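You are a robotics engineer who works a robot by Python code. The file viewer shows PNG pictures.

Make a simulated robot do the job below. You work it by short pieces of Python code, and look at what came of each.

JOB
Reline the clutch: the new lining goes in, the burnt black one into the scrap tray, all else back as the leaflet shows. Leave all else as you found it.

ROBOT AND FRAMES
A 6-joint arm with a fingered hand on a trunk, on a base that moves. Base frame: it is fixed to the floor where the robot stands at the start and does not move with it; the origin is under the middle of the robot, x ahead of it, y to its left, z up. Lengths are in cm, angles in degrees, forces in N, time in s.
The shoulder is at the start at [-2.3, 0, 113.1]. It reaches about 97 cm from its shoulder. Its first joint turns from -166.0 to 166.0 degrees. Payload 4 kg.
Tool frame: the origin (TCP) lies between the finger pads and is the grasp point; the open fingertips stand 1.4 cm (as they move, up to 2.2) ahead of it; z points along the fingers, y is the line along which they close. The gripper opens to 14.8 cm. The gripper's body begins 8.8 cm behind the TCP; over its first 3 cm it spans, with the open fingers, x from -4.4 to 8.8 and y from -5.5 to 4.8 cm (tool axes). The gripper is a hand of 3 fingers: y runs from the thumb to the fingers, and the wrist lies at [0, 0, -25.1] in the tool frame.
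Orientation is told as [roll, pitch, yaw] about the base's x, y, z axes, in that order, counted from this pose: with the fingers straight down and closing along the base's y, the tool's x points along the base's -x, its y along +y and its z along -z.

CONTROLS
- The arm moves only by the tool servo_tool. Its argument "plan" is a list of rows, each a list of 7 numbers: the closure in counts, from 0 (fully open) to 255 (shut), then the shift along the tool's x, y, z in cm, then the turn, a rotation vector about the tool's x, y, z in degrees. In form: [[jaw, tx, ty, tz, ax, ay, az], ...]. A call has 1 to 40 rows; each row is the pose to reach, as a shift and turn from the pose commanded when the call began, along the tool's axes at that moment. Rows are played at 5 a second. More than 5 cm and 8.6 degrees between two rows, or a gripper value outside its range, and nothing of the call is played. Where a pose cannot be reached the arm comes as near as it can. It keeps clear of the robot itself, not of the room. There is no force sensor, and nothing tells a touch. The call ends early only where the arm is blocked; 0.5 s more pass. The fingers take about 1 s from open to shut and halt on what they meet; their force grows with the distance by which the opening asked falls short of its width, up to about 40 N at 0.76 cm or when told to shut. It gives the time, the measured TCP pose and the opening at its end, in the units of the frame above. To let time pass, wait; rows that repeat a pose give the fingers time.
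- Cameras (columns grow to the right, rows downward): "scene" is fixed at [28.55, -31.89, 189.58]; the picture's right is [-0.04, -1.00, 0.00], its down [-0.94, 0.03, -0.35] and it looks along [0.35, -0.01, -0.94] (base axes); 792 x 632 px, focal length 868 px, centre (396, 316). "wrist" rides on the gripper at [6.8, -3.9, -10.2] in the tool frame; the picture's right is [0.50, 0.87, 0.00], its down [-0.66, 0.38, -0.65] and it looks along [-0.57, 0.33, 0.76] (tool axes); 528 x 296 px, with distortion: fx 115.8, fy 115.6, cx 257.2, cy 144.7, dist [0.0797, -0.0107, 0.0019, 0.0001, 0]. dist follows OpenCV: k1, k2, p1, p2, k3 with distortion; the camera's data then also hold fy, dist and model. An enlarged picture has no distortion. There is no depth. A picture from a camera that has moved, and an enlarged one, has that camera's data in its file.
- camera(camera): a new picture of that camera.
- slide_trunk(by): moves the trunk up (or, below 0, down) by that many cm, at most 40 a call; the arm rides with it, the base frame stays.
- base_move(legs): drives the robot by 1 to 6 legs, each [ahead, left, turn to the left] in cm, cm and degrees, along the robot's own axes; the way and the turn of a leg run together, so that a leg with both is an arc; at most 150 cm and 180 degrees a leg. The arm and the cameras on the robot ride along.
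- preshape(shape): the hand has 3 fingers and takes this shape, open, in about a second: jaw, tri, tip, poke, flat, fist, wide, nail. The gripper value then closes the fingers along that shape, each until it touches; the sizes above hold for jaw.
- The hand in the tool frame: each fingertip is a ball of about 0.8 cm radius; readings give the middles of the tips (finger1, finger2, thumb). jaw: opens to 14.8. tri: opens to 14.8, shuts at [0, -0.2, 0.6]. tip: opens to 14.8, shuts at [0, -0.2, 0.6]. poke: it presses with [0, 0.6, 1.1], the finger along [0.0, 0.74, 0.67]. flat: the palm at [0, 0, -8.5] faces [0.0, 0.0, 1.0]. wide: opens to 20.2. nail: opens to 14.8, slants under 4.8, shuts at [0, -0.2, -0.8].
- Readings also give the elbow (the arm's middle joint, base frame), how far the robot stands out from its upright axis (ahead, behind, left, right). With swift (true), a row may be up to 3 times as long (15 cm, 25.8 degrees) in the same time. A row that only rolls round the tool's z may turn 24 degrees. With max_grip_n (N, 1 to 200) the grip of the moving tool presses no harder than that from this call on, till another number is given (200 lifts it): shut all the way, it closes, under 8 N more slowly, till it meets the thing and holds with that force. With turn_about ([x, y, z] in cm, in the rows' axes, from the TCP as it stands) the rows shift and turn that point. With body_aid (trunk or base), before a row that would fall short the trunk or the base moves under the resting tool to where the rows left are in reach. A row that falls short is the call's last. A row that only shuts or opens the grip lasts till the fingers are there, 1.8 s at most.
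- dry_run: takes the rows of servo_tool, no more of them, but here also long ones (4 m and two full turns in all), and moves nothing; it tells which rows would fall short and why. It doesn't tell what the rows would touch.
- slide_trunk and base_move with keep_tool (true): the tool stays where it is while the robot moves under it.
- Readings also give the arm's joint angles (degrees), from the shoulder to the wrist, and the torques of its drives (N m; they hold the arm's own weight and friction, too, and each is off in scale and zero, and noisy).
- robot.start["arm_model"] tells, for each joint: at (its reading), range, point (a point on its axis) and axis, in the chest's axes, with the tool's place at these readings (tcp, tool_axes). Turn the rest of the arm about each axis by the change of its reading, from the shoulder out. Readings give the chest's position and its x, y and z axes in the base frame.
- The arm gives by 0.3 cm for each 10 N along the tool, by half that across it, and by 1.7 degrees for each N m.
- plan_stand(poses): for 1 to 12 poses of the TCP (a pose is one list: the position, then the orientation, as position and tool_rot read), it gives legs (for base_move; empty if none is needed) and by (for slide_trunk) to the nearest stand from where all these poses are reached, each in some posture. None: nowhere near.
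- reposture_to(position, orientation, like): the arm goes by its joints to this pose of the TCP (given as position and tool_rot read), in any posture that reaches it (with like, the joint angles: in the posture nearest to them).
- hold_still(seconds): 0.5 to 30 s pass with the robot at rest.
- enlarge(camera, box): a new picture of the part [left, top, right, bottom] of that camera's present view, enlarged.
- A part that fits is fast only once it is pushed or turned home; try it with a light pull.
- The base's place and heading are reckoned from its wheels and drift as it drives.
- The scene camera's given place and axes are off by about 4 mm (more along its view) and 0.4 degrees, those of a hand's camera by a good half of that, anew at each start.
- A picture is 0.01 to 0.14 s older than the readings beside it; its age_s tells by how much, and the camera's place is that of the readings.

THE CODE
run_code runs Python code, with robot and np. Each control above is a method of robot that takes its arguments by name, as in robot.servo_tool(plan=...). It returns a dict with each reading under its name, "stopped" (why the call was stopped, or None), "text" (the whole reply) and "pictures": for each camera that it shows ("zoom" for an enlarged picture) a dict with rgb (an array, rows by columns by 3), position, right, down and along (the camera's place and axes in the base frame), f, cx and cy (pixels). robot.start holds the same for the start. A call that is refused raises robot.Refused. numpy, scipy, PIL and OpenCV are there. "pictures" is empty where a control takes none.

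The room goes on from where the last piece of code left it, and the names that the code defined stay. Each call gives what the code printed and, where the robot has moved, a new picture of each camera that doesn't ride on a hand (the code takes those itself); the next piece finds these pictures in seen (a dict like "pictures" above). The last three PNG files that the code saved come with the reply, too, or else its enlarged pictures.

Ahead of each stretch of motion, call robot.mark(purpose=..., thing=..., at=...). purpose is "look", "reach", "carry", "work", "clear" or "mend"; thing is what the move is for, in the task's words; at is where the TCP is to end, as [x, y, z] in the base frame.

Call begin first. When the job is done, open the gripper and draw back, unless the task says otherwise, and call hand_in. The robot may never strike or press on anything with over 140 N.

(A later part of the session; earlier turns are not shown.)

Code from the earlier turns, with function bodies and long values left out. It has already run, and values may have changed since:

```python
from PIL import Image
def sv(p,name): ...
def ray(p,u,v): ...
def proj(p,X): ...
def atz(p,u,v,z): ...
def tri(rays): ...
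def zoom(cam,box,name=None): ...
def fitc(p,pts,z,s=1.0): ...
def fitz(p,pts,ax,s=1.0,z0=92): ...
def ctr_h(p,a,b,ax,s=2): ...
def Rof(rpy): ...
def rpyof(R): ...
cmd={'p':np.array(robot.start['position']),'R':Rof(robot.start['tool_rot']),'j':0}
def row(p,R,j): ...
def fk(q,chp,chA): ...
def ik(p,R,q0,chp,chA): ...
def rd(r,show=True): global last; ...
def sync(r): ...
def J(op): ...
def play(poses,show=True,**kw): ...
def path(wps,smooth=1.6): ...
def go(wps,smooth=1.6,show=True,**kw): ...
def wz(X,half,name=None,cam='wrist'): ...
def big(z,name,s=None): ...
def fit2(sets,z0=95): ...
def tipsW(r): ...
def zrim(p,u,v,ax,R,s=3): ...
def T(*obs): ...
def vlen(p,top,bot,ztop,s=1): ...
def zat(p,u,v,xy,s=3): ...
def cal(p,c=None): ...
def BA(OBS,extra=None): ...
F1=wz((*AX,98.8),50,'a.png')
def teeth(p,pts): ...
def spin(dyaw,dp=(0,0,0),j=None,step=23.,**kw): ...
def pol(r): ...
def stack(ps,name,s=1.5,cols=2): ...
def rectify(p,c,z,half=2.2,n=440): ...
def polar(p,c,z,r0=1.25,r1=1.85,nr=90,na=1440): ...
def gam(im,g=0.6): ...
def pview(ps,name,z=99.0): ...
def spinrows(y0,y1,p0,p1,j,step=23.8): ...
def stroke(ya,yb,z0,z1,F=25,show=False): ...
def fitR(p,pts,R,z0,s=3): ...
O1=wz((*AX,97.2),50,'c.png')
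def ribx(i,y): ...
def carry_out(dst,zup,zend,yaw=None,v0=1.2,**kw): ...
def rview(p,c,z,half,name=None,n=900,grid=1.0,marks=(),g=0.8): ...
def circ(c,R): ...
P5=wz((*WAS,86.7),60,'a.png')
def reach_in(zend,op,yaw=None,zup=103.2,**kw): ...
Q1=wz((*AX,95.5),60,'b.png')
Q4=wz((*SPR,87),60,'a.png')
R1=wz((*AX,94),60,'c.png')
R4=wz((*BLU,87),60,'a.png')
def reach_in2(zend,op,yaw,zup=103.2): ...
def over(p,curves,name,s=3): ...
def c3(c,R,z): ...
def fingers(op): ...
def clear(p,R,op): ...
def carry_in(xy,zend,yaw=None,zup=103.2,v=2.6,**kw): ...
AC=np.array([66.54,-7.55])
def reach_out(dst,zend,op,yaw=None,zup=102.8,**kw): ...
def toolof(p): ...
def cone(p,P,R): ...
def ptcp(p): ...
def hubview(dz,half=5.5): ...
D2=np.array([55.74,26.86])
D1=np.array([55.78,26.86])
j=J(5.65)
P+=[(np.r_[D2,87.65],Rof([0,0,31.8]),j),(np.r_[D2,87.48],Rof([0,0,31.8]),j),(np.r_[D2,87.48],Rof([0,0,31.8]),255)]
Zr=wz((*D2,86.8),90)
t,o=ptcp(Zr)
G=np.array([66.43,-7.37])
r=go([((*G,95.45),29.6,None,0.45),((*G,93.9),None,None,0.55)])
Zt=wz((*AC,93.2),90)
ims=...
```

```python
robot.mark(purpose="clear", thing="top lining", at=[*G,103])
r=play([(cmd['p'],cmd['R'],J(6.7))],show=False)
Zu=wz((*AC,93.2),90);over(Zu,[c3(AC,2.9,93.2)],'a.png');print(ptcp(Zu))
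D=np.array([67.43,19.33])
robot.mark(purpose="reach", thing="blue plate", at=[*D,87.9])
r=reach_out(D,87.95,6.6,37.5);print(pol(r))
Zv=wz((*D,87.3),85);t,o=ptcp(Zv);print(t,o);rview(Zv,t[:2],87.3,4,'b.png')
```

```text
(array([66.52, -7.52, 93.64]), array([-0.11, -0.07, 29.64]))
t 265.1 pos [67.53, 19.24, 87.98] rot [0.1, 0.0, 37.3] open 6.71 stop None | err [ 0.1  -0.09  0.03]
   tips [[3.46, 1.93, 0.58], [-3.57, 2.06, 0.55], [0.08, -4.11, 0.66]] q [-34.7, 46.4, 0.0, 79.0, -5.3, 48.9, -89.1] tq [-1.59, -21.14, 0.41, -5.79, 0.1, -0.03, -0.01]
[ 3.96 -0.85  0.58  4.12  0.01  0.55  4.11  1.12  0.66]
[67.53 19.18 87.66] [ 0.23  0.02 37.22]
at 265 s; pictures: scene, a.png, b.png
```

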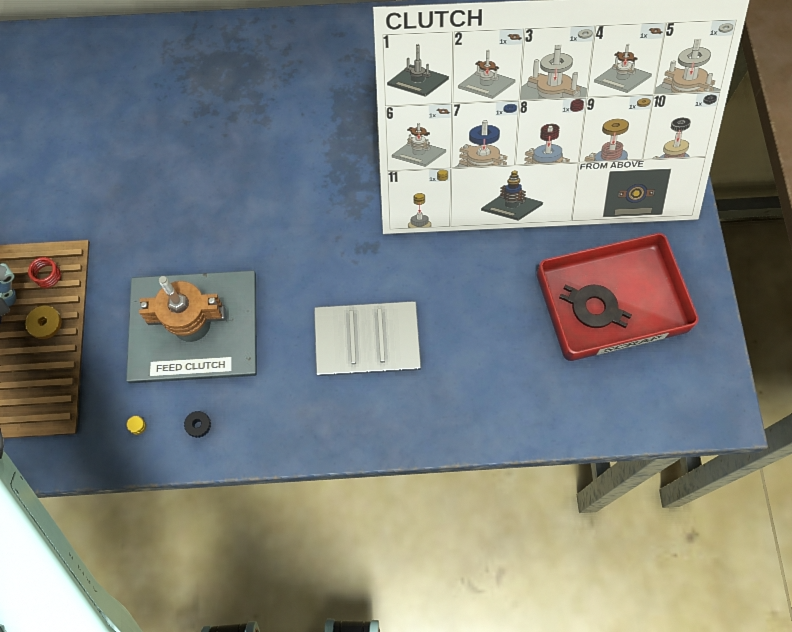

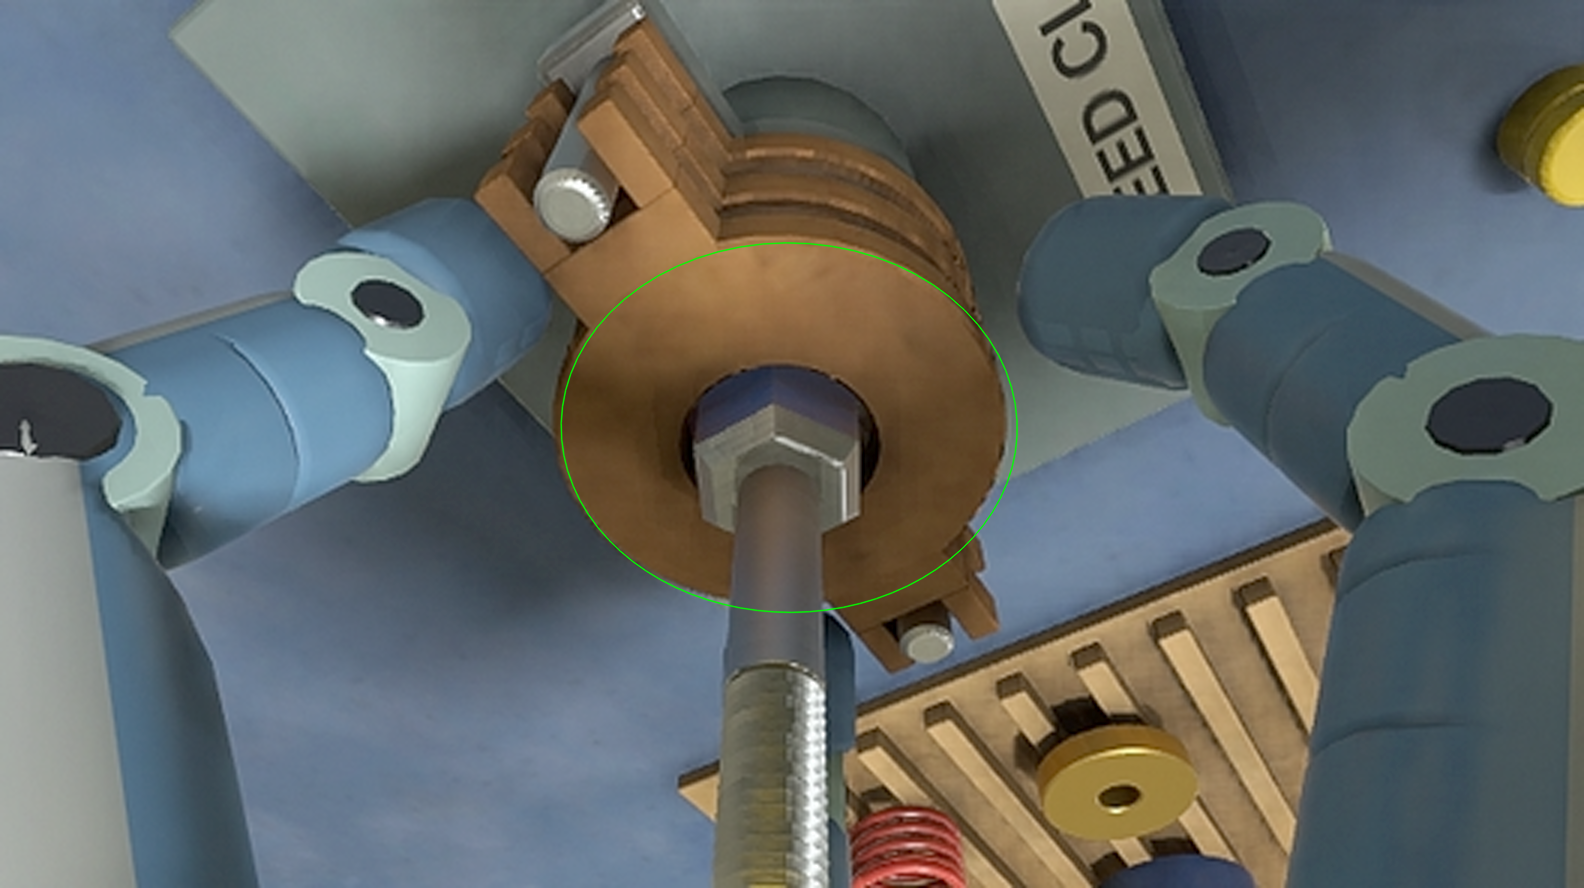

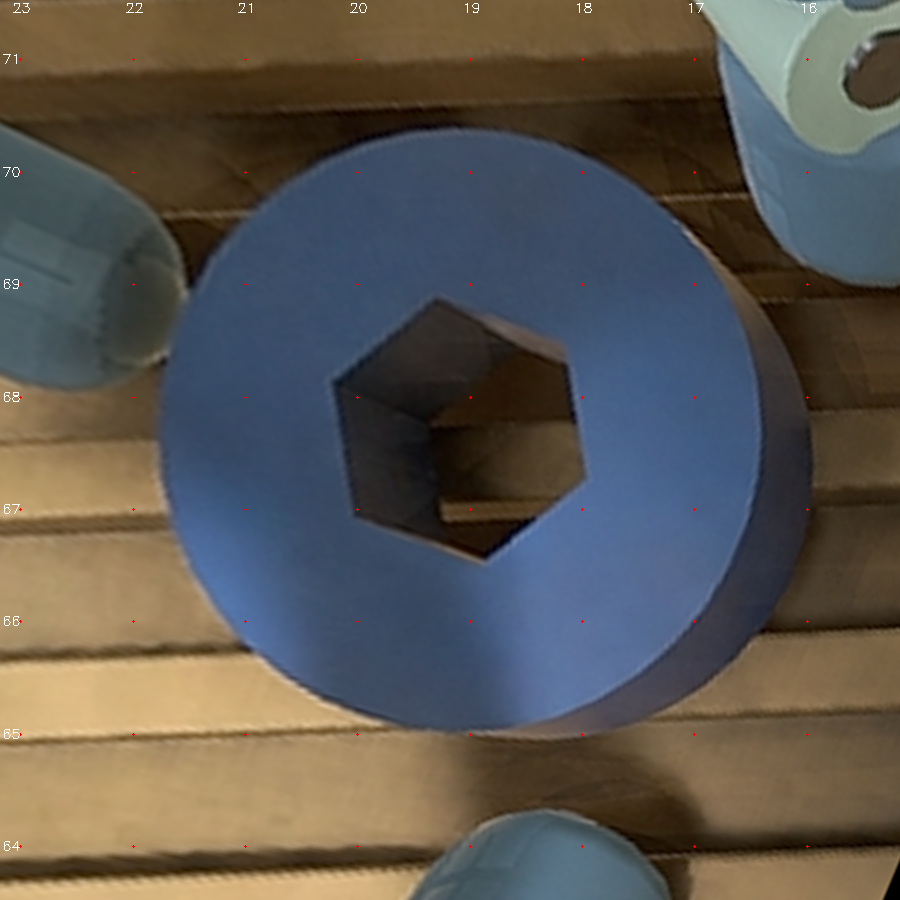

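```python
D=np.array([67.6,19.28])
r=play([(np.r_[D,87.95],cmd['R'],J(5.9)),(np.r_[D,87.95],cmd['R'],255)],max_grip_n=10);print(pol(r))
Zx=wz((*D,87.3),85);t,o=ptcp(Zx);print(t,o);rview(Zx,t[:2],87.3,3,'b.png',grid=0.5)
```

```text
t 266.1 pos [67.57, 19.22, 87.97] rot [0.1, 0.0, 37.3] open 5.28 stop None | err [-0.03 -0.06  0.02]
   tips [[2.78, 1.66, 0.51], [-2.81, 1.56, 0.45], [-0.01, -3.22, 0.5]] q [-34.5, 46.5, 0.0, 78.7, -5.3, 49.0, -89.2] tq [-1.45, -22.59, -0.17, -6.22, 0.18, 0.09, -0.04]
[ 3.24  0.84  0.51  3.21  0.96  0.45  3.22 -0.18  0.5 ]
[67.66 19.12 87.72] [ 0.24 -0.06 37.26]
at 266 s; pictures: scene, b.png
```

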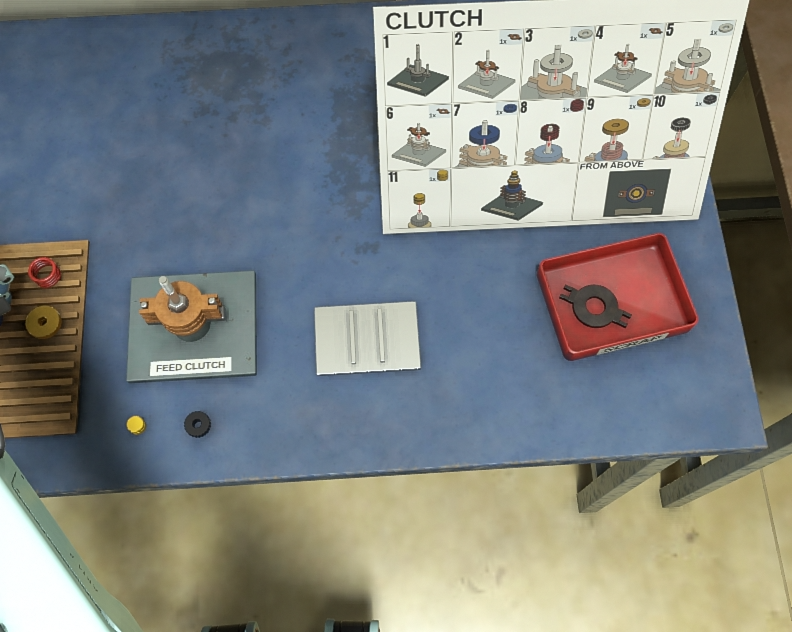

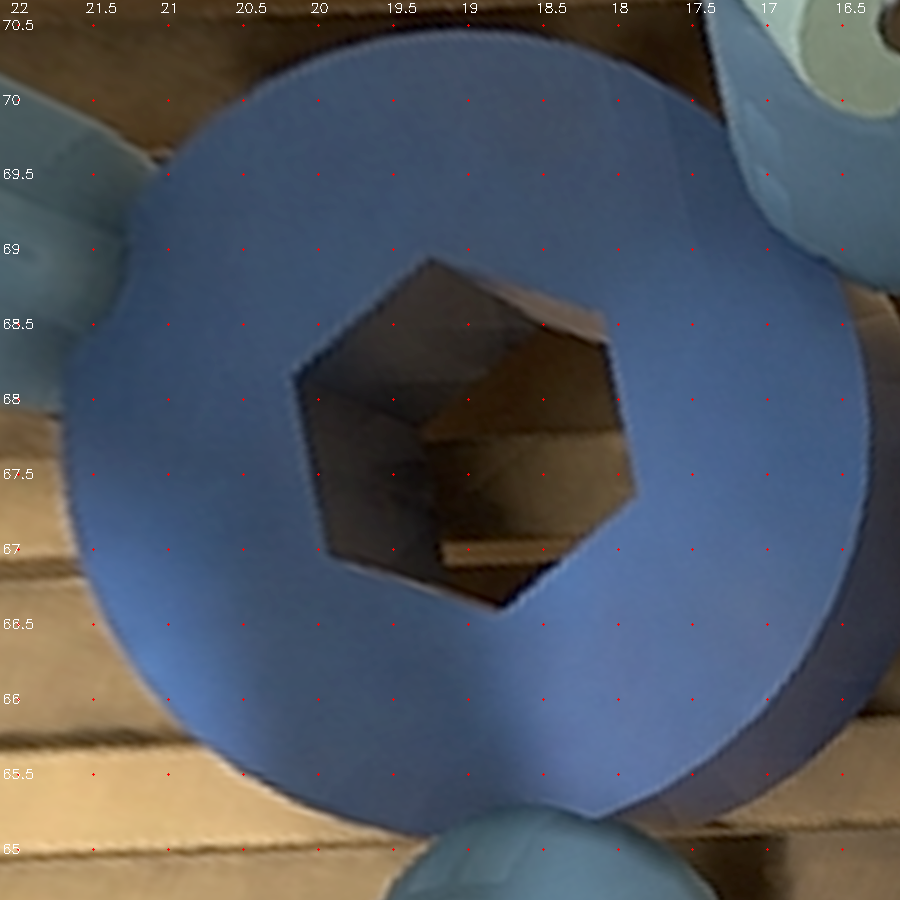

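```python
G=np.array([66.44,-7.31])
robot.mark(purpose="carry", thing="blue plate", at=[*G,94.95])
r=carry_in(G,96.3,28.3,zup=103.4);print(pol(r))
Zy=hubview(0.42,3.0)
```

```text
t 269.7 pos [66.45, -7.24, 96.26] rot [-0.1, 0.1, 28.3] open 5.17 stop None | err [ 0.01  0.07 -0.04]
   tips [[2.78, 1.66, 0.51], [-2.81, 1.56, 0.45], [-0.01, -3.22, 0.5]] q [-9.3, 23.4, 0.0, 105.1, -1.8, 44.3, -107.6] tq [-0.74, -17.69, 0.34, -6.24, 0.11, -0.01, 0.0]
[ 3.24  0.84  0.51  3.21  0.96  0.45  3.22 -0.18  0.5 ]
ptcp [66.52 -7.28 96.01] [-0.11 -0.18 28.3 ]
at 270 s; pictures: scene, b.png, c.png
```

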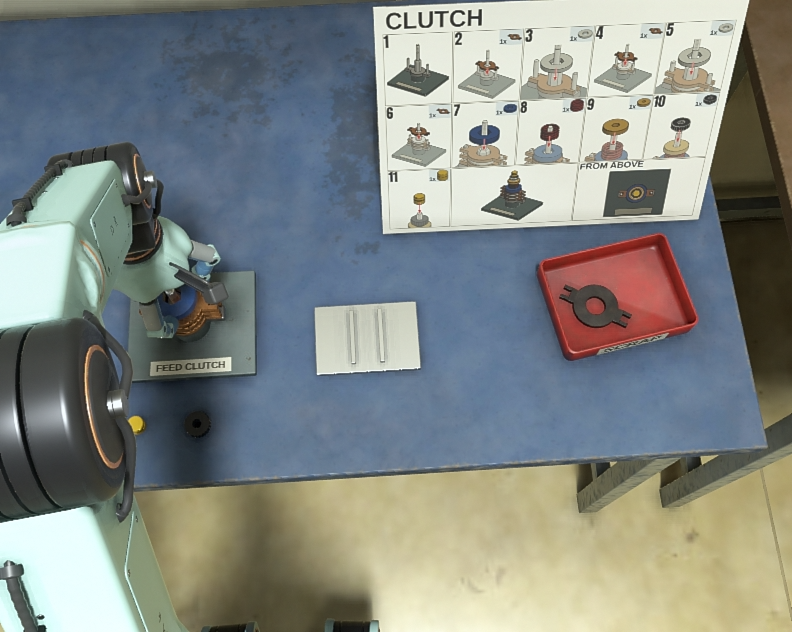

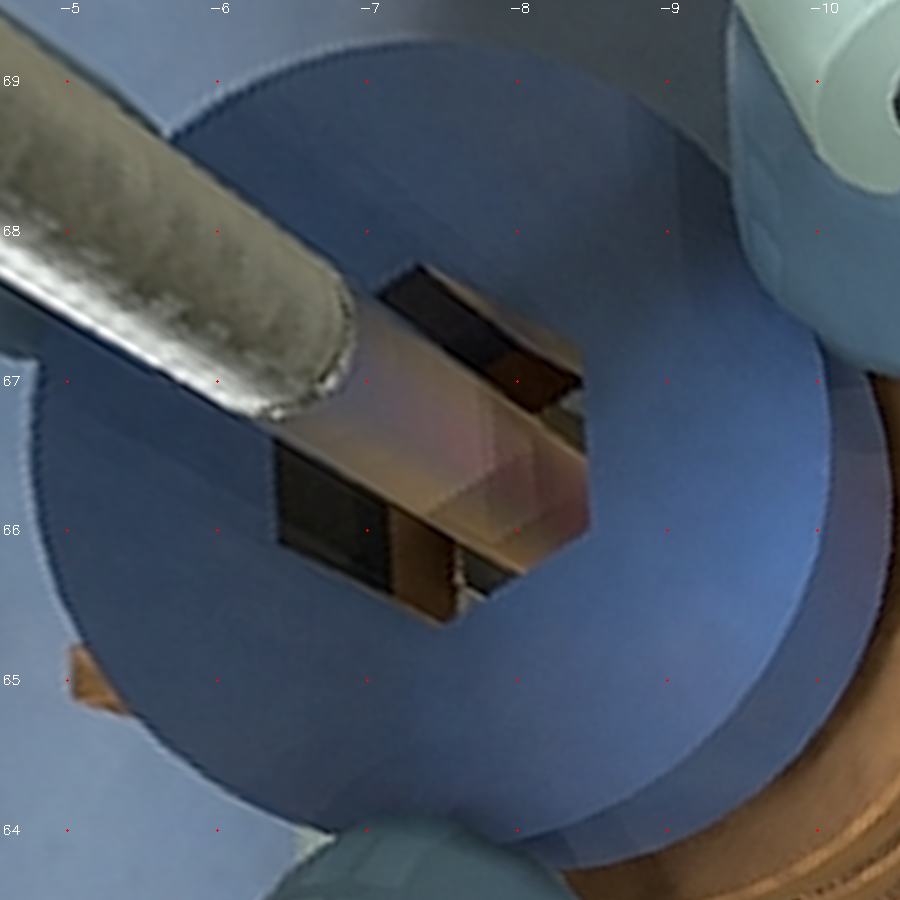

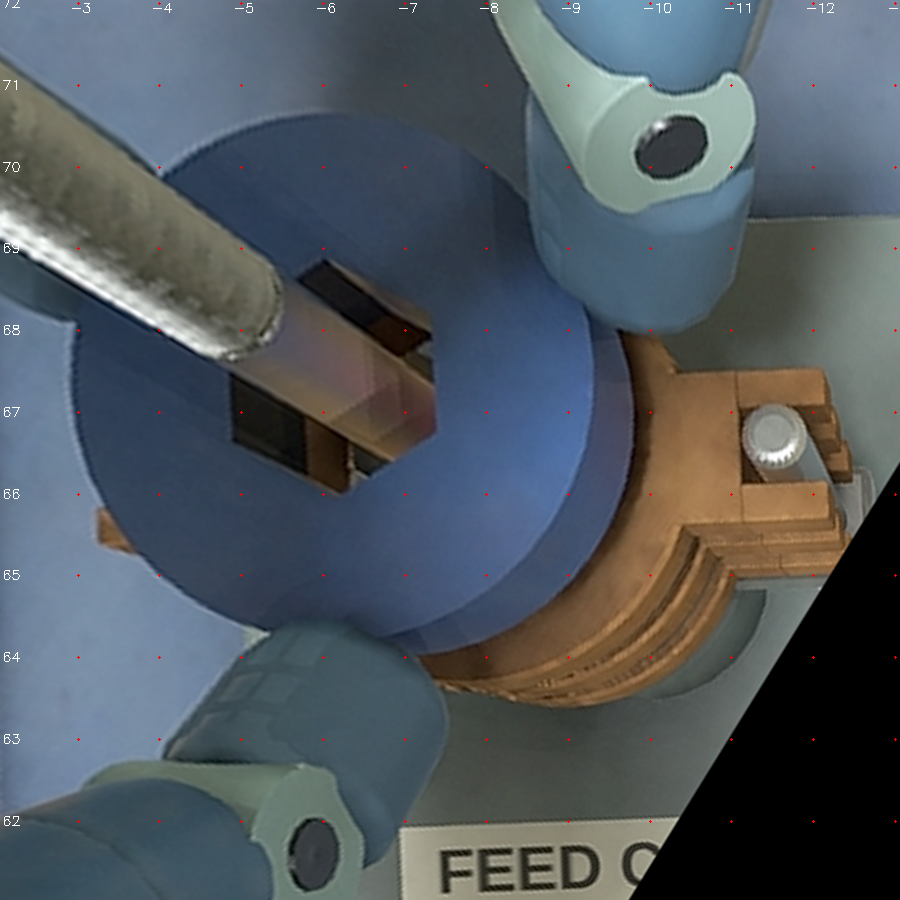

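```python
G=np.array([66.44,-7.36])
r=go([((*G,96.0),27.1,None,0.4),((*G,95.0),None,None,0.45)]);print(pol(r))
Zz=wz((*AC,94.4),90);over(Zz,[c3(AC,2.7,94.4)],'a.png');print(ptcp(Zz))
stack([R1,Q1,O1,F1],'b.png')
```

```text
t 270.9 pos [66.47, -7.43, 95.09] rot [-0.1, 0.1, 27.1] open 5.17 stop None | err [ 0.03 -0.07  0.09]
   tips [[2.78, 1.66, 0.51], [-2.81, 1.56, 0.45], [-0.01, -3.22, 0.5]] q [-9.1, 24.6, 0.0, 105.4, -1.8, 42.9, -106.6] tq [0.44, -16.35, -0.03, -6.05, 0.12, 0.03, -0.09]
[ 3.24  0.84  0.51  3.21  0.96  0.45  3.22 -0.18  0.5 ]
(array([66.58, -7.5 , 94.91]), array([-0.05,  0.04, 27.09]))
at 271 s; pictures: scene, a.png, b.png
```

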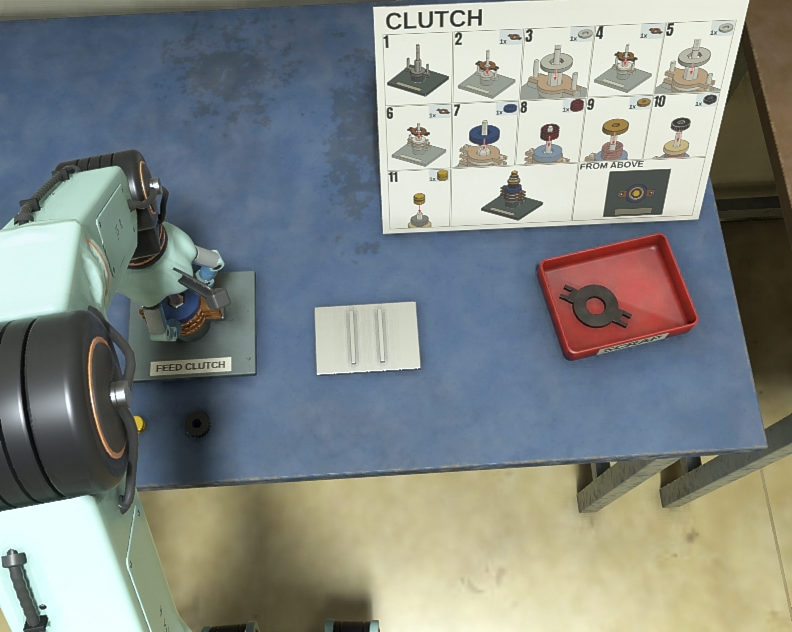

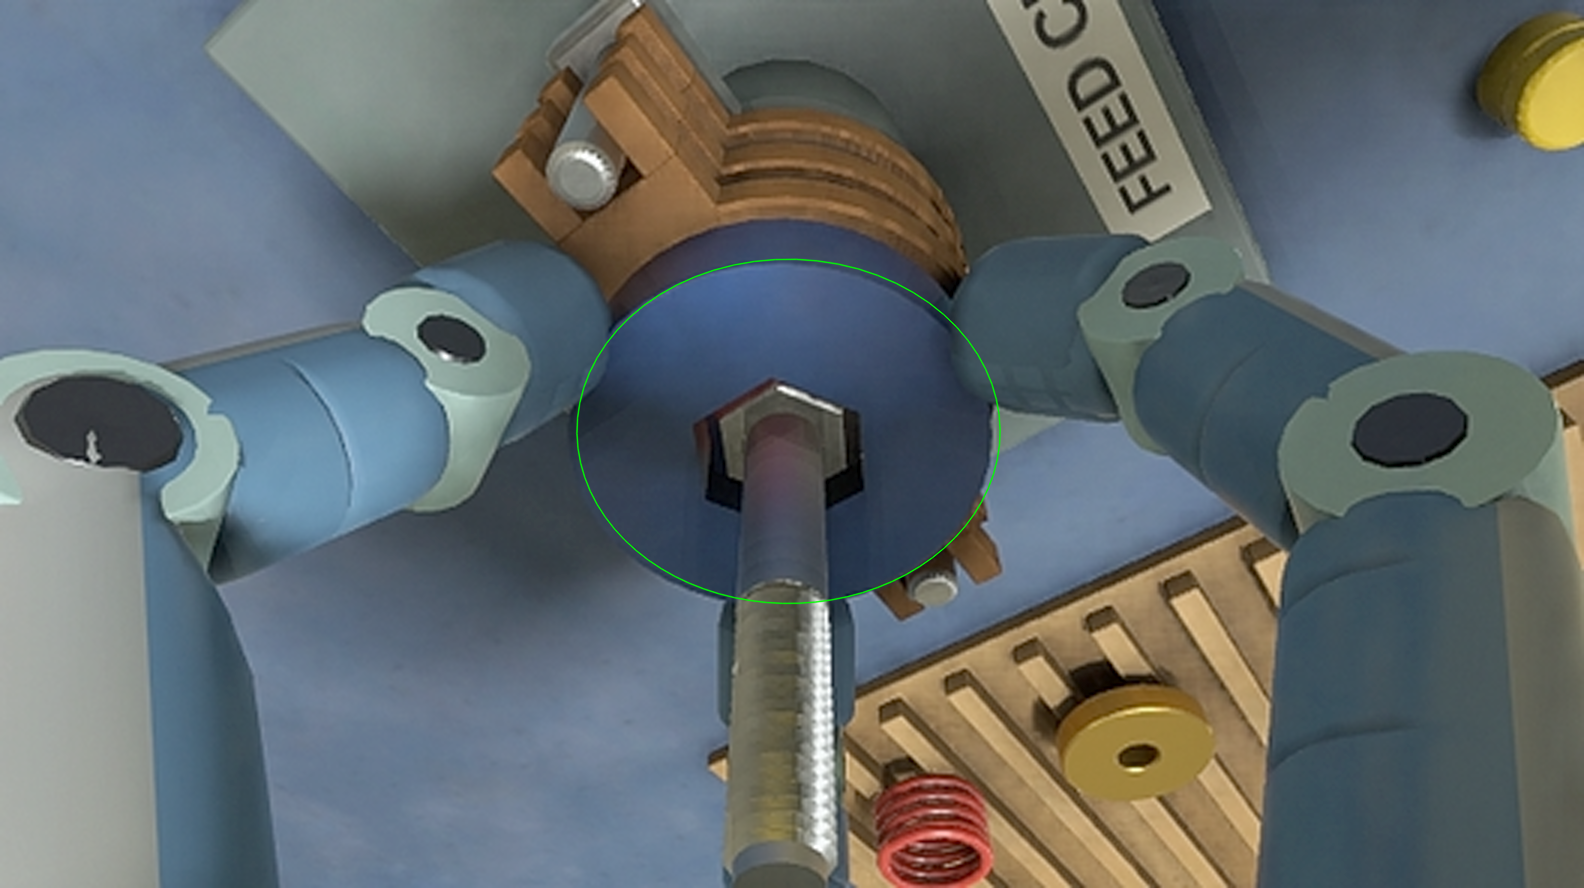

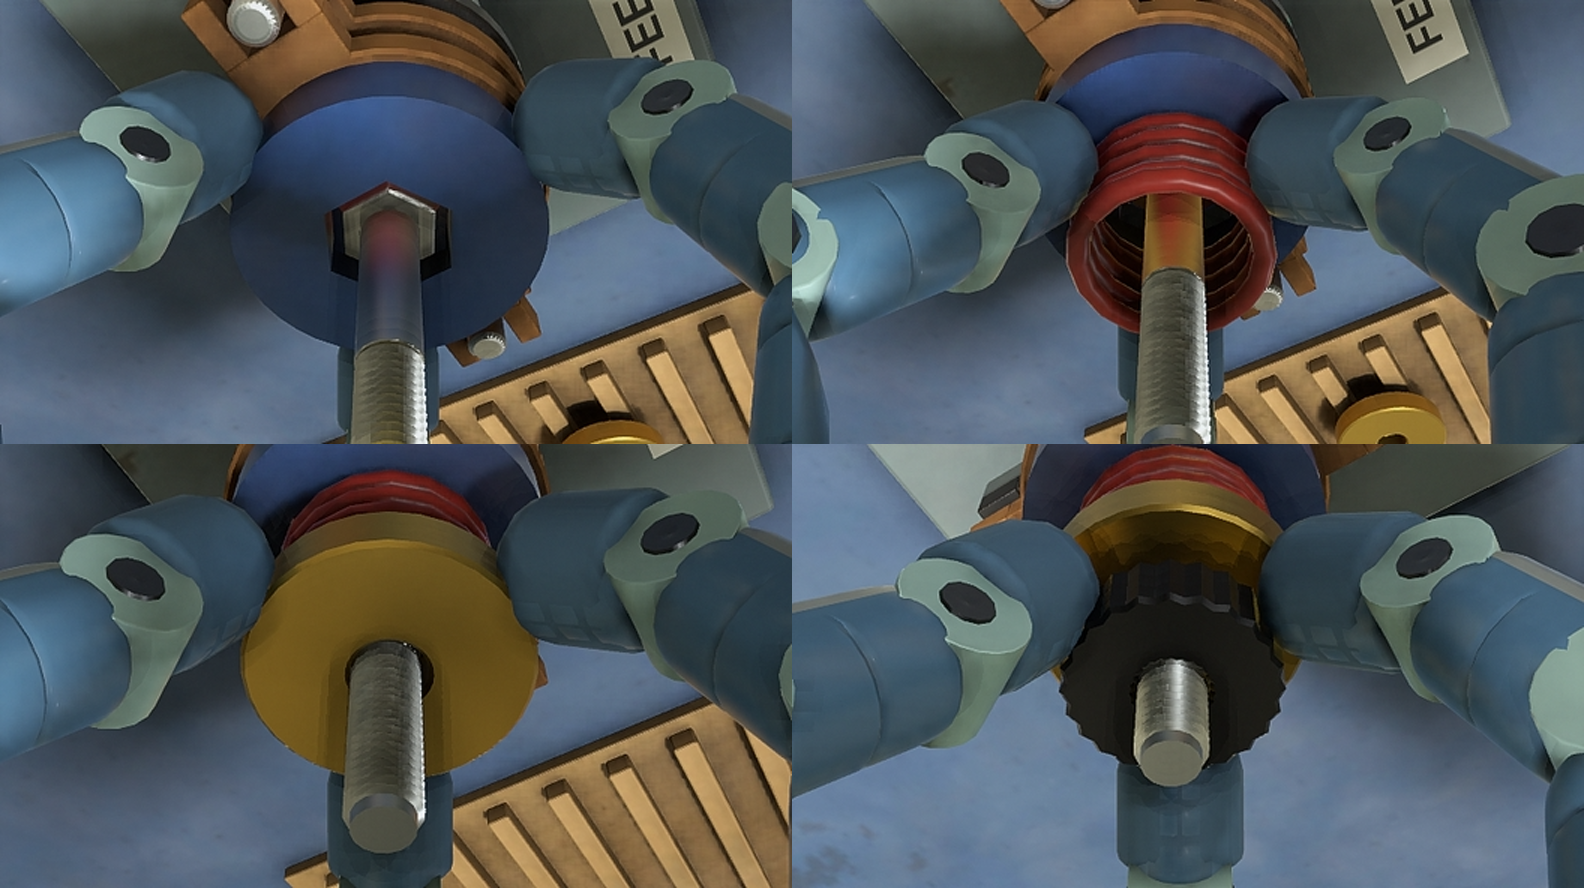

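```python
robot.mark(purpose="clear", thing="blue plate", at=[*G,103])
r=play([(cmd['p'],cmd['R'],J(6.3))],show=False)
V0=wz((*AC,94.4),90);over(V0,[c3(AC,2.7,94.4)],'a.png');print(ptcp(V0))
D=np.array([73.5,11.42])
robot.mark(purpose="reach", thing="red spring", at=[*D,88.2])
r=reach_out(D,88.28,4.9,31.8);print(pol(r))
V1=wz((*D,88.1),75);t,o=ptcp(V1);print(t,o);rview(V1,t[:2],88.1,3,'b.png',grid=0.5)
```

```text
(array([66.45, -7.37, 94.7 ]), array([-0.07, -0.03, 27.15]))
t 275.3 pos [73.6, 11.37, 88.2] rot [-0.1, -0.1, 31.8] open 4.84 stop None | err [ 0.1  -0.05 -0.08]
   tips [[2.8, 1.7, 0.62], [-2.81, 1.62, 0.62], [0.01, -3.17, 0.57]] q [-25.5, 47.1, 0.0, 75.5, -4.2, 50.7, -93.5] tq [-1.32, -23.2, 0.27, -6.19, 0.04, 0.08, -0.05]
[3.28 1.26 0.62 3.24 0.04 0.62 3.17 0.18 0.57]
[73.63 11.41 88.07] [-0.04 -0.28 31.6 ]
at 275 s; pictures: scene, a.png, b.png
```

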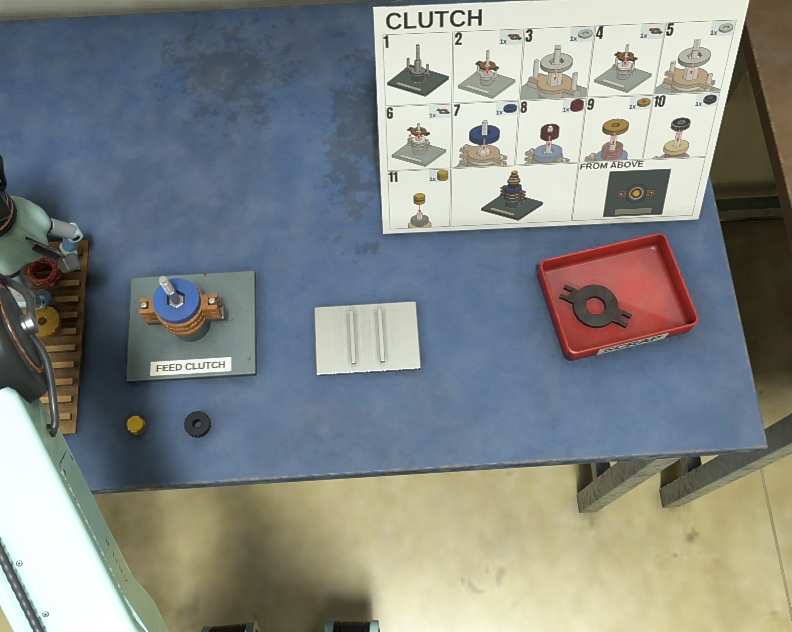

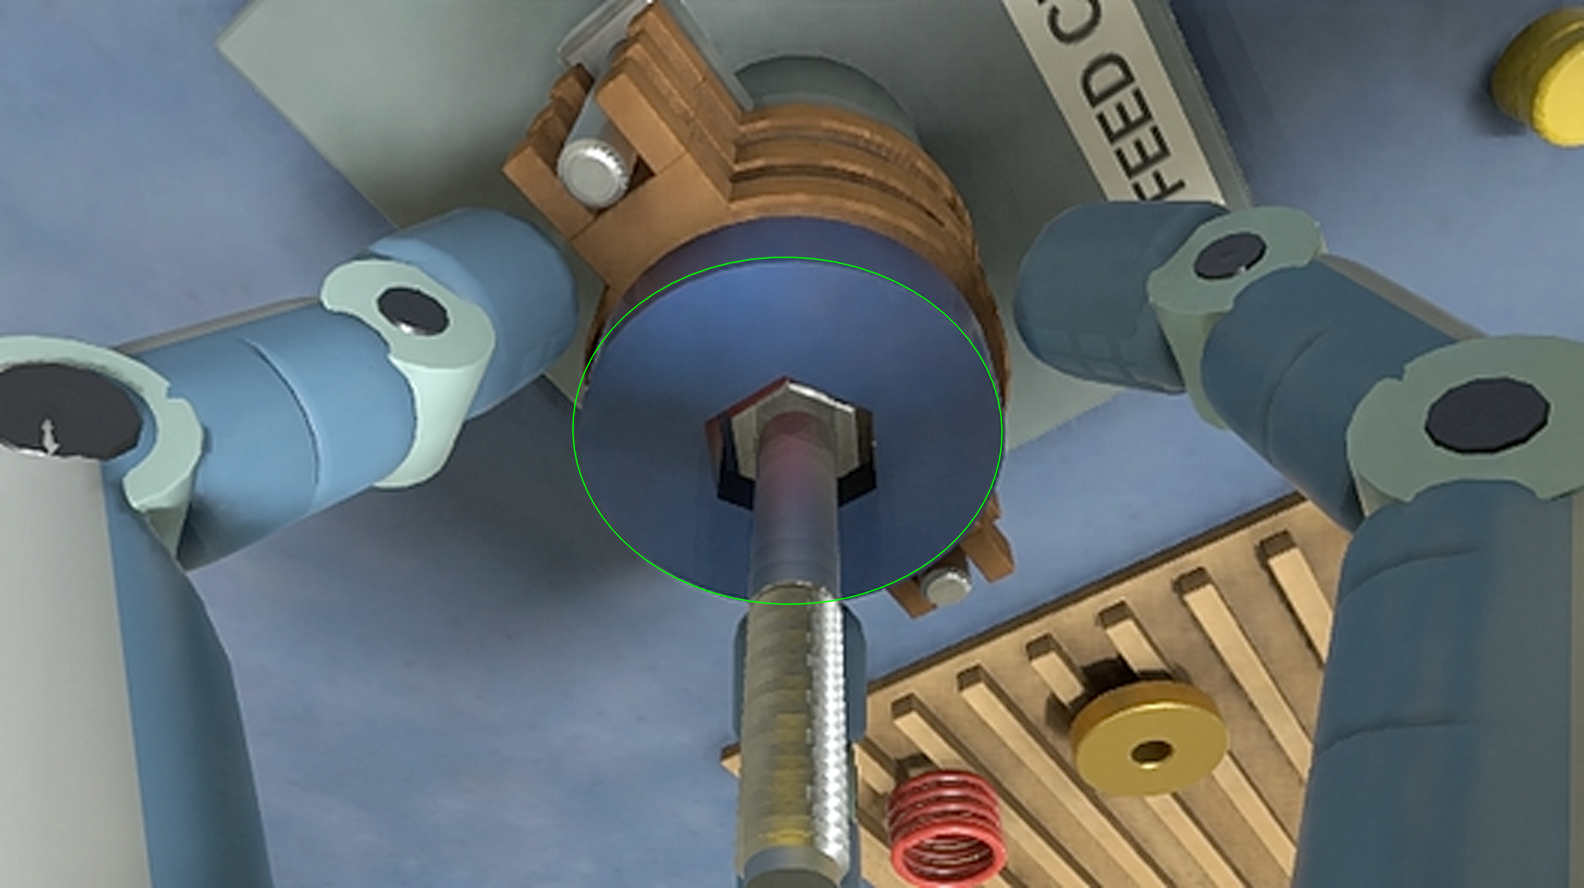

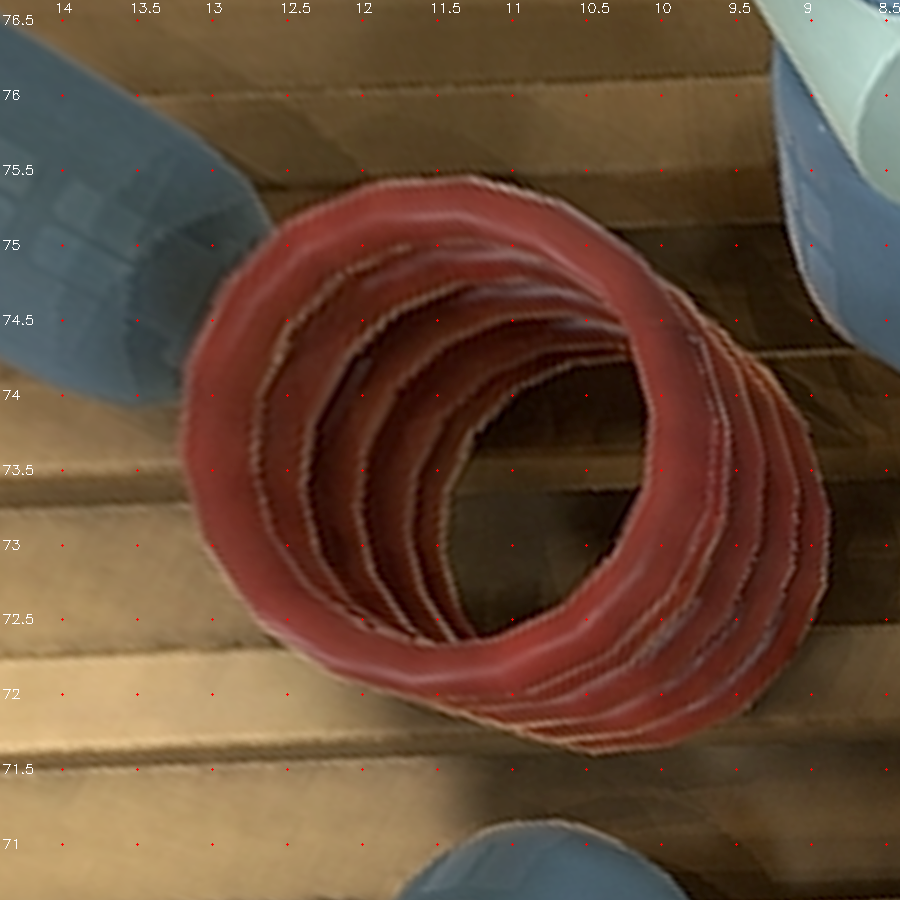

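```python
r=play([(cmd['p'],cmd['R'],255)],max_grip_n=8);print(pol(r))
V2=wz((*D,88.1),75);t,o=ptcp(V2);print(t,o);rview(V2,t[:2],88.1,3,'b.png',grid=0.5)
```

```text
t 276.5 pos [73.59, 11.38, 88.2] rot [-0.1, -0.1, 31.8] open 3.11 stop None | err [ 0.09 -0.04 -0.08]
   tips [[1.9, 1.08, 0.6], [-2.15, 1.27, 0.58], [-0.03, -2.15, 0.48]] q [-25.5, 47.1, 0.0, 75.5, -4.2, 50.7, -93.5] tq [-1.2, -22.55, -0.03, -5.92, -0.03, 0.04, -0.01]
[ 2.19 -0.39  0.6   2.5  -0.57  0.58  2.15 -0.8   0.48]
[73.62 11.42 88.07] [-0.05 -0.28 31.61]
at 277 s; pictures: scene, b.png
```

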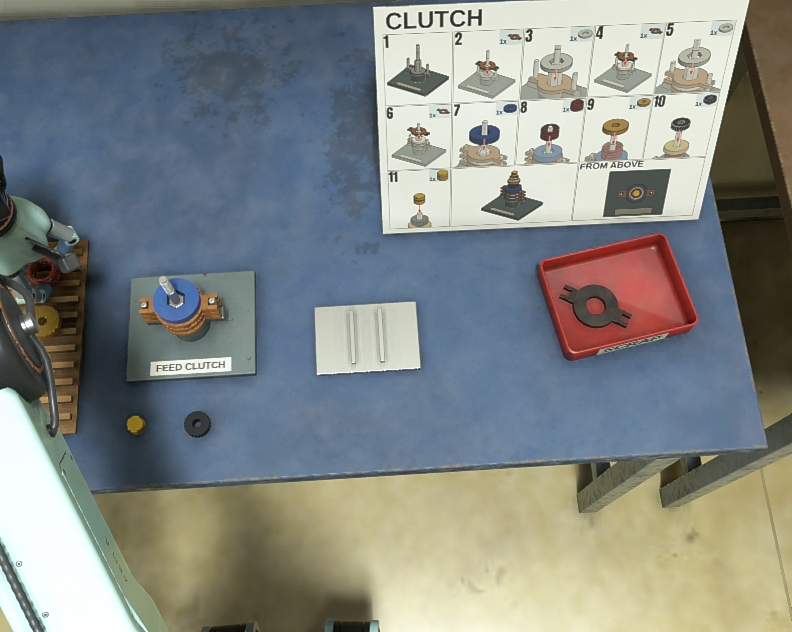

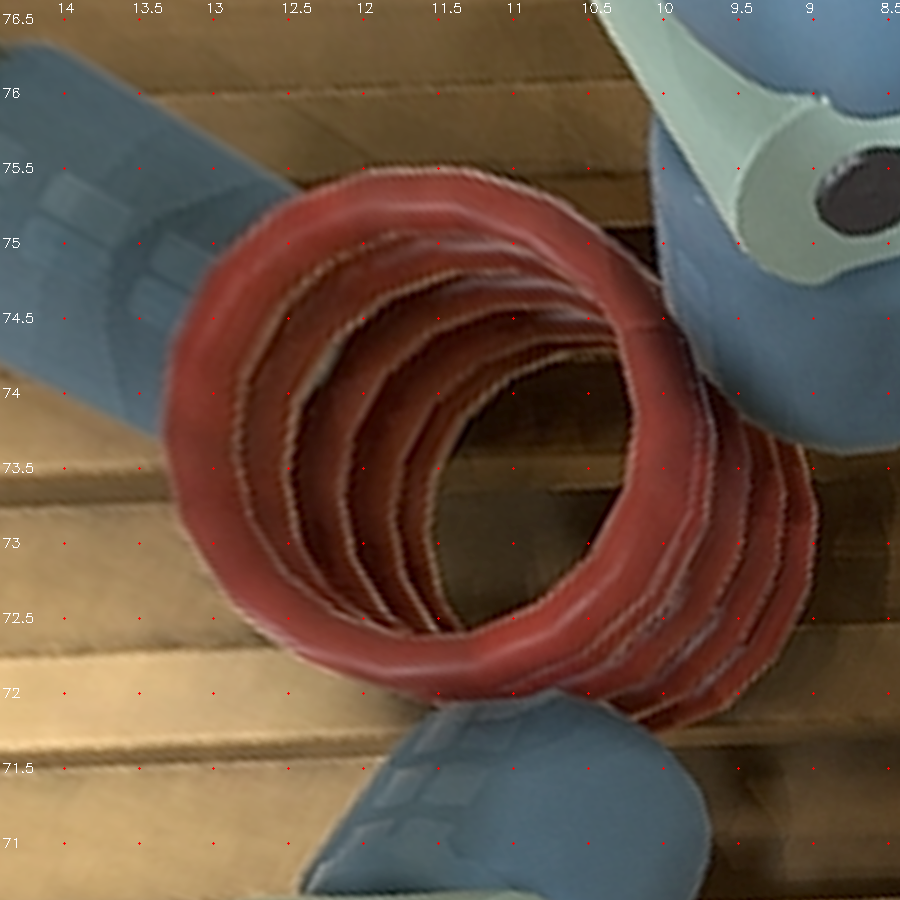

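```python
G=np.array([66.41,-7.51])
robot.mark(purpose="carry", thing="red spring", at=[*G,96.5])
r=carry_in(G,96.9,31.8,zup=103.8);print(pol(r))
V3=wz((*AC,95.5),80);t,o=ptcp(V3);print(t,o);big(V3,'a.png')
rview(V3,AC,t[2]+0.03,3,'b.png',grid=0.5);rview(V3,AC,93.5,5.5,'c.png')
```

```text
t 279.8 pos [66.36, -7.6, 96.83] rot [-0.1, -0.1, 31.8] open 3.12 stop None | err [-0.05 -0.09 -0.07]
   tips [[1.9, 1.08, 0.6], [-2.15, 1.27, 0.58], [-0.03, -2.15, 0.48]] q [-8.9, 22.5, 0.0, 105.5, -1.7, 44.7, -111.4] tq [0.4, -17.21, -0.17, -5.3, 0.05, 0.09, 0.0]
[ 2.19 -0.39  0.6   2.5  -0.57  0.58  2.15 -0.8   0.48]
[66.33 -7.58 96.63] [-0.05 -0.24 31.71]
at 280 s; pictures: scene, a.png, b.png, c.png
```

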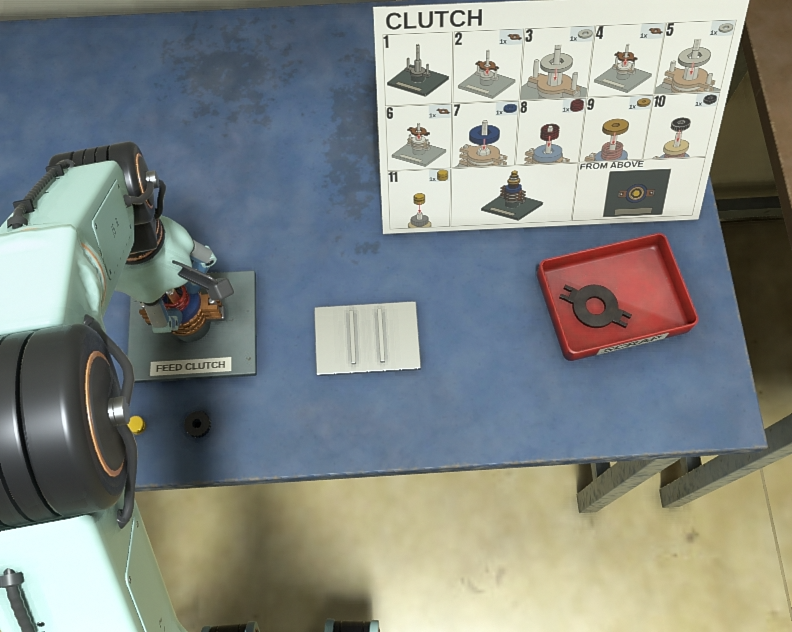

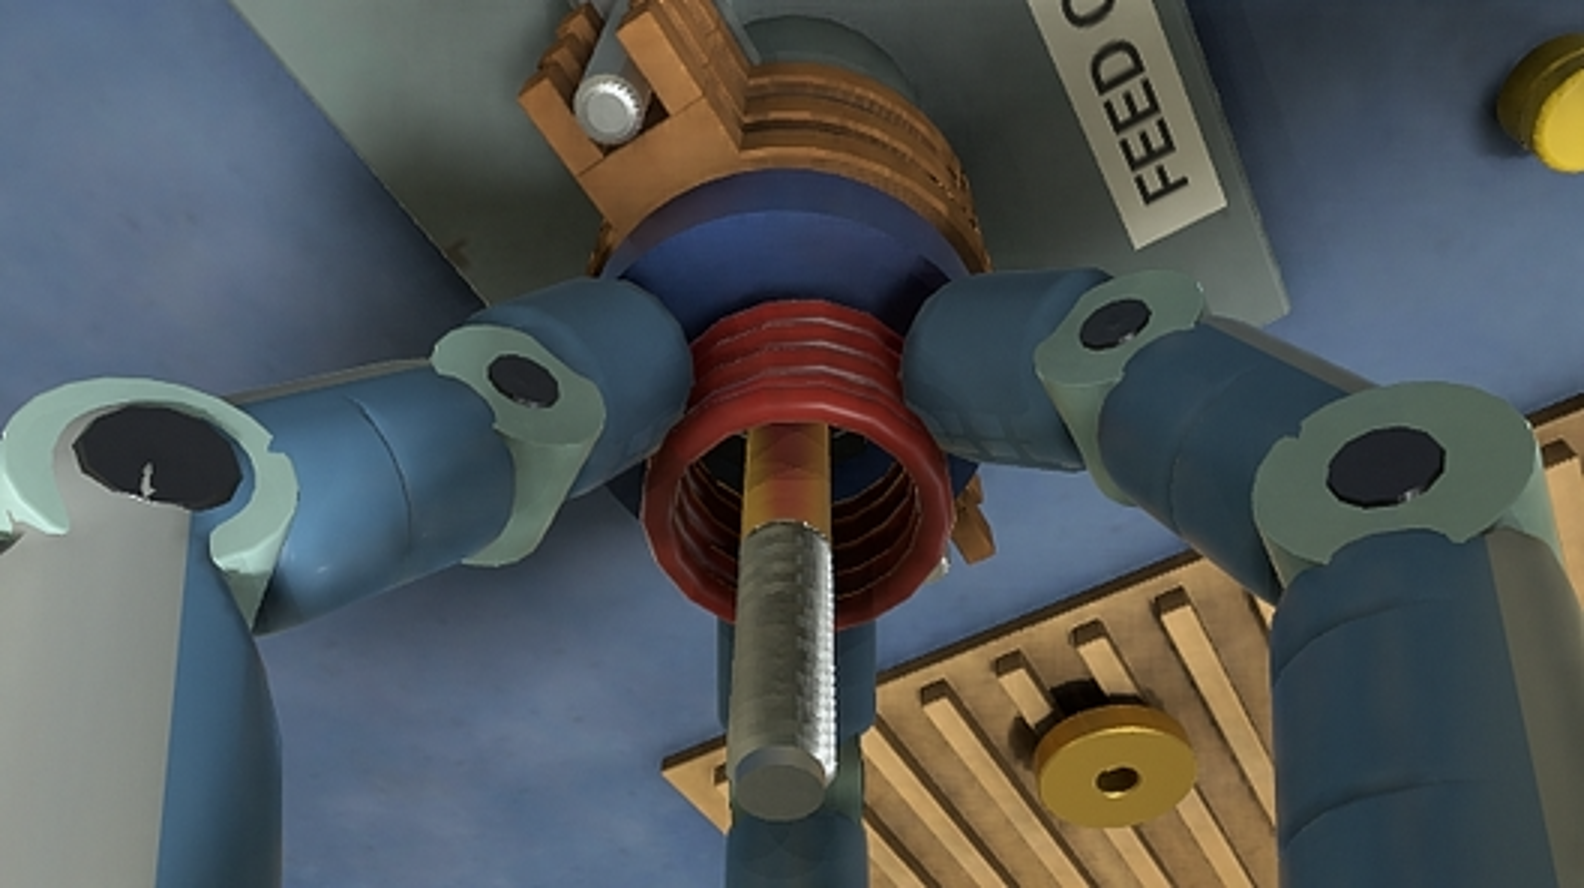

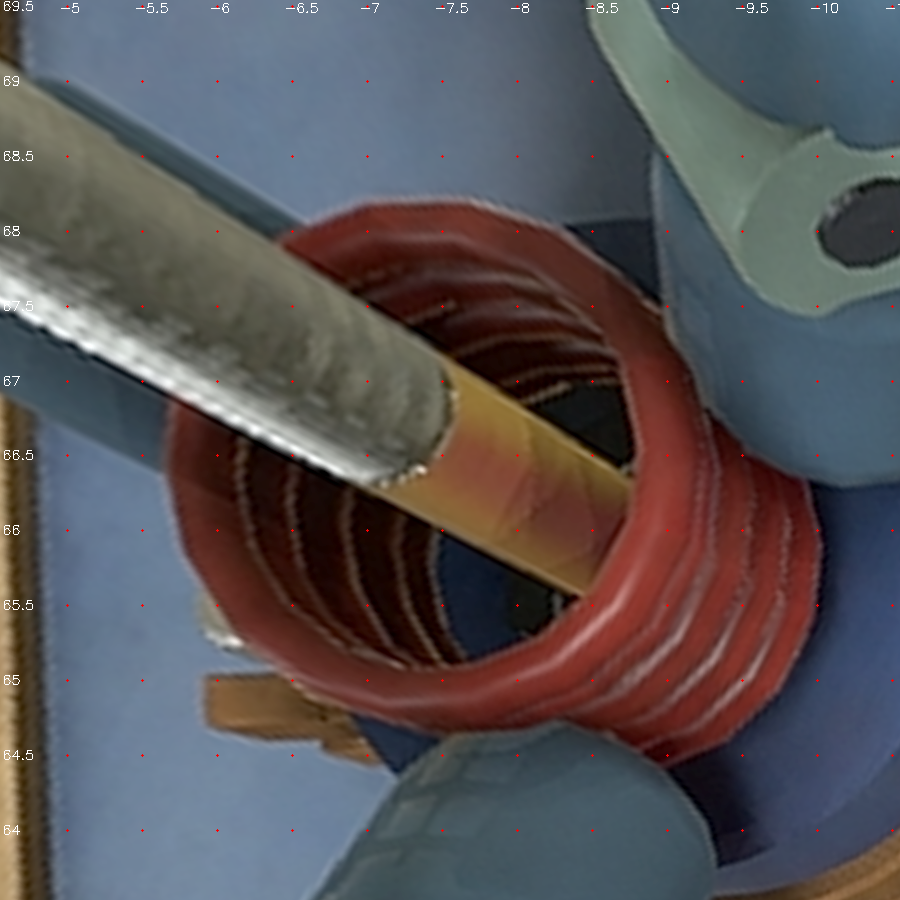

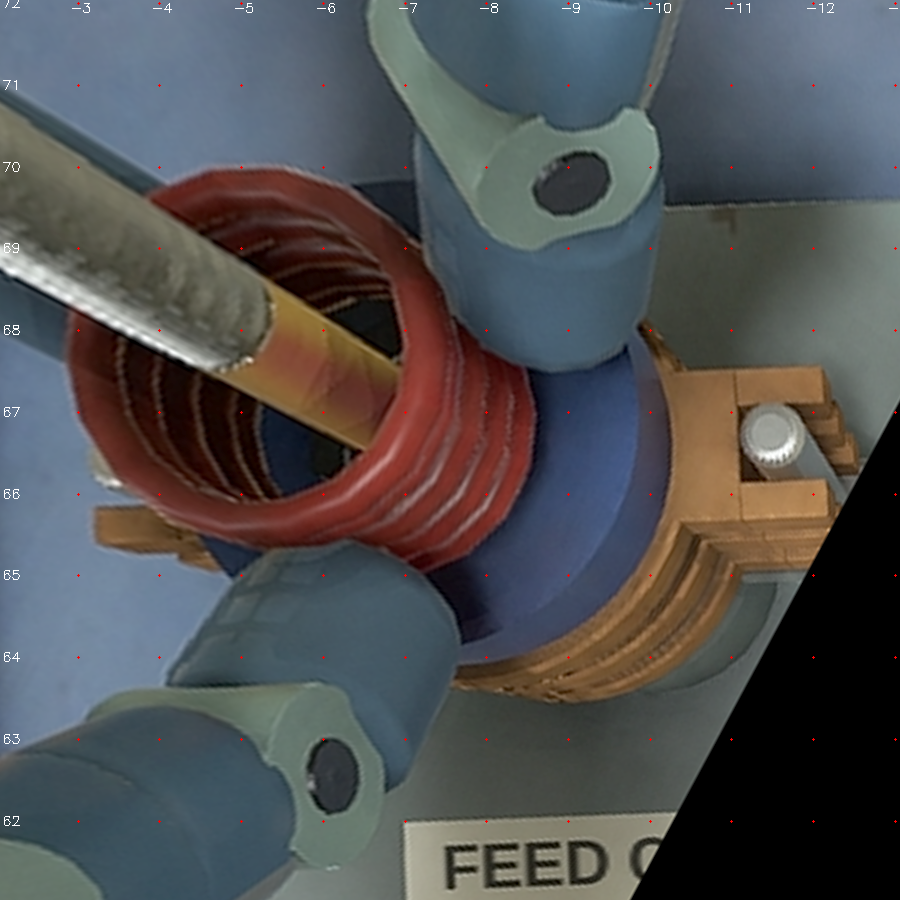

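```python
G=np.array([66.53,-7.52])
r=play([(np.r_[G,96.8],cmd['R'],255),(np.r_[G,96.58],cmd['R'],255),(np.r_[G,96.55],cmd['R'],255)]);print(pol(r))
robot.mark(purpose="clear", thing="red spring", at=[*G,103])
r=play([(cmd['p'],cmd['R'],J(4.5))]);print(pol(r))
V4=wz((*AC,95.5),80);t,o=ptcp(V4);print(t,o);big(V4,'a.png')
rview(V4,AC,96.4,3,'b.png',grid=0.5);rview(V4,AC,93.5,5.5,'c.png')
```

```text
t 280.7 pos [66.53, -7.6, 96.44] rot [-0.1, -0.1, 31.8] open 3.12 stop None | err [ 0.   -0.08 -0.11]
   tips [[1.9, 1.08, 0.6], [-2.15, 1.27, 0.58], [-0.03, -2.15, 0.48]] q [-8.9, 23.2, 0.0, 105.0, -1.7, 44.5, -111.5] tq [0.46, -17.62, 0.46, -5.75, 0.07, 0.02, -0.01]
[ 2.19 -0.39  0.6   2.5  -0.57  0.58  2.15 -0.8   0.48]
t 281.8 pos [66.53, -7.6, 96.47] rot [-0.1, -0.1, 31.8] open 4.46 stop None | err [ 0.   -0.08 -0.08]
   tips [[2.56, 1.44, 0.65], [-2.73, 1.44, 0.64], [-0.01, -2.98, 0.61]] q [-8.9, 23.2, 0.0, 105.0, -1.7, 44.5, -111.5] tq [-0.35, -16.78, -0.1, -5.41, 0.0, 0.14, -0.07]
[ 2.94 -0.64  0.65  3.09  2.19  0.64  2.98 -0.19  0.61]
[66.55 -7.73 96.34] [-0.09 -0.21 31.63]
at 282 s; pictures: scene, a.png, b.png, c.png
```

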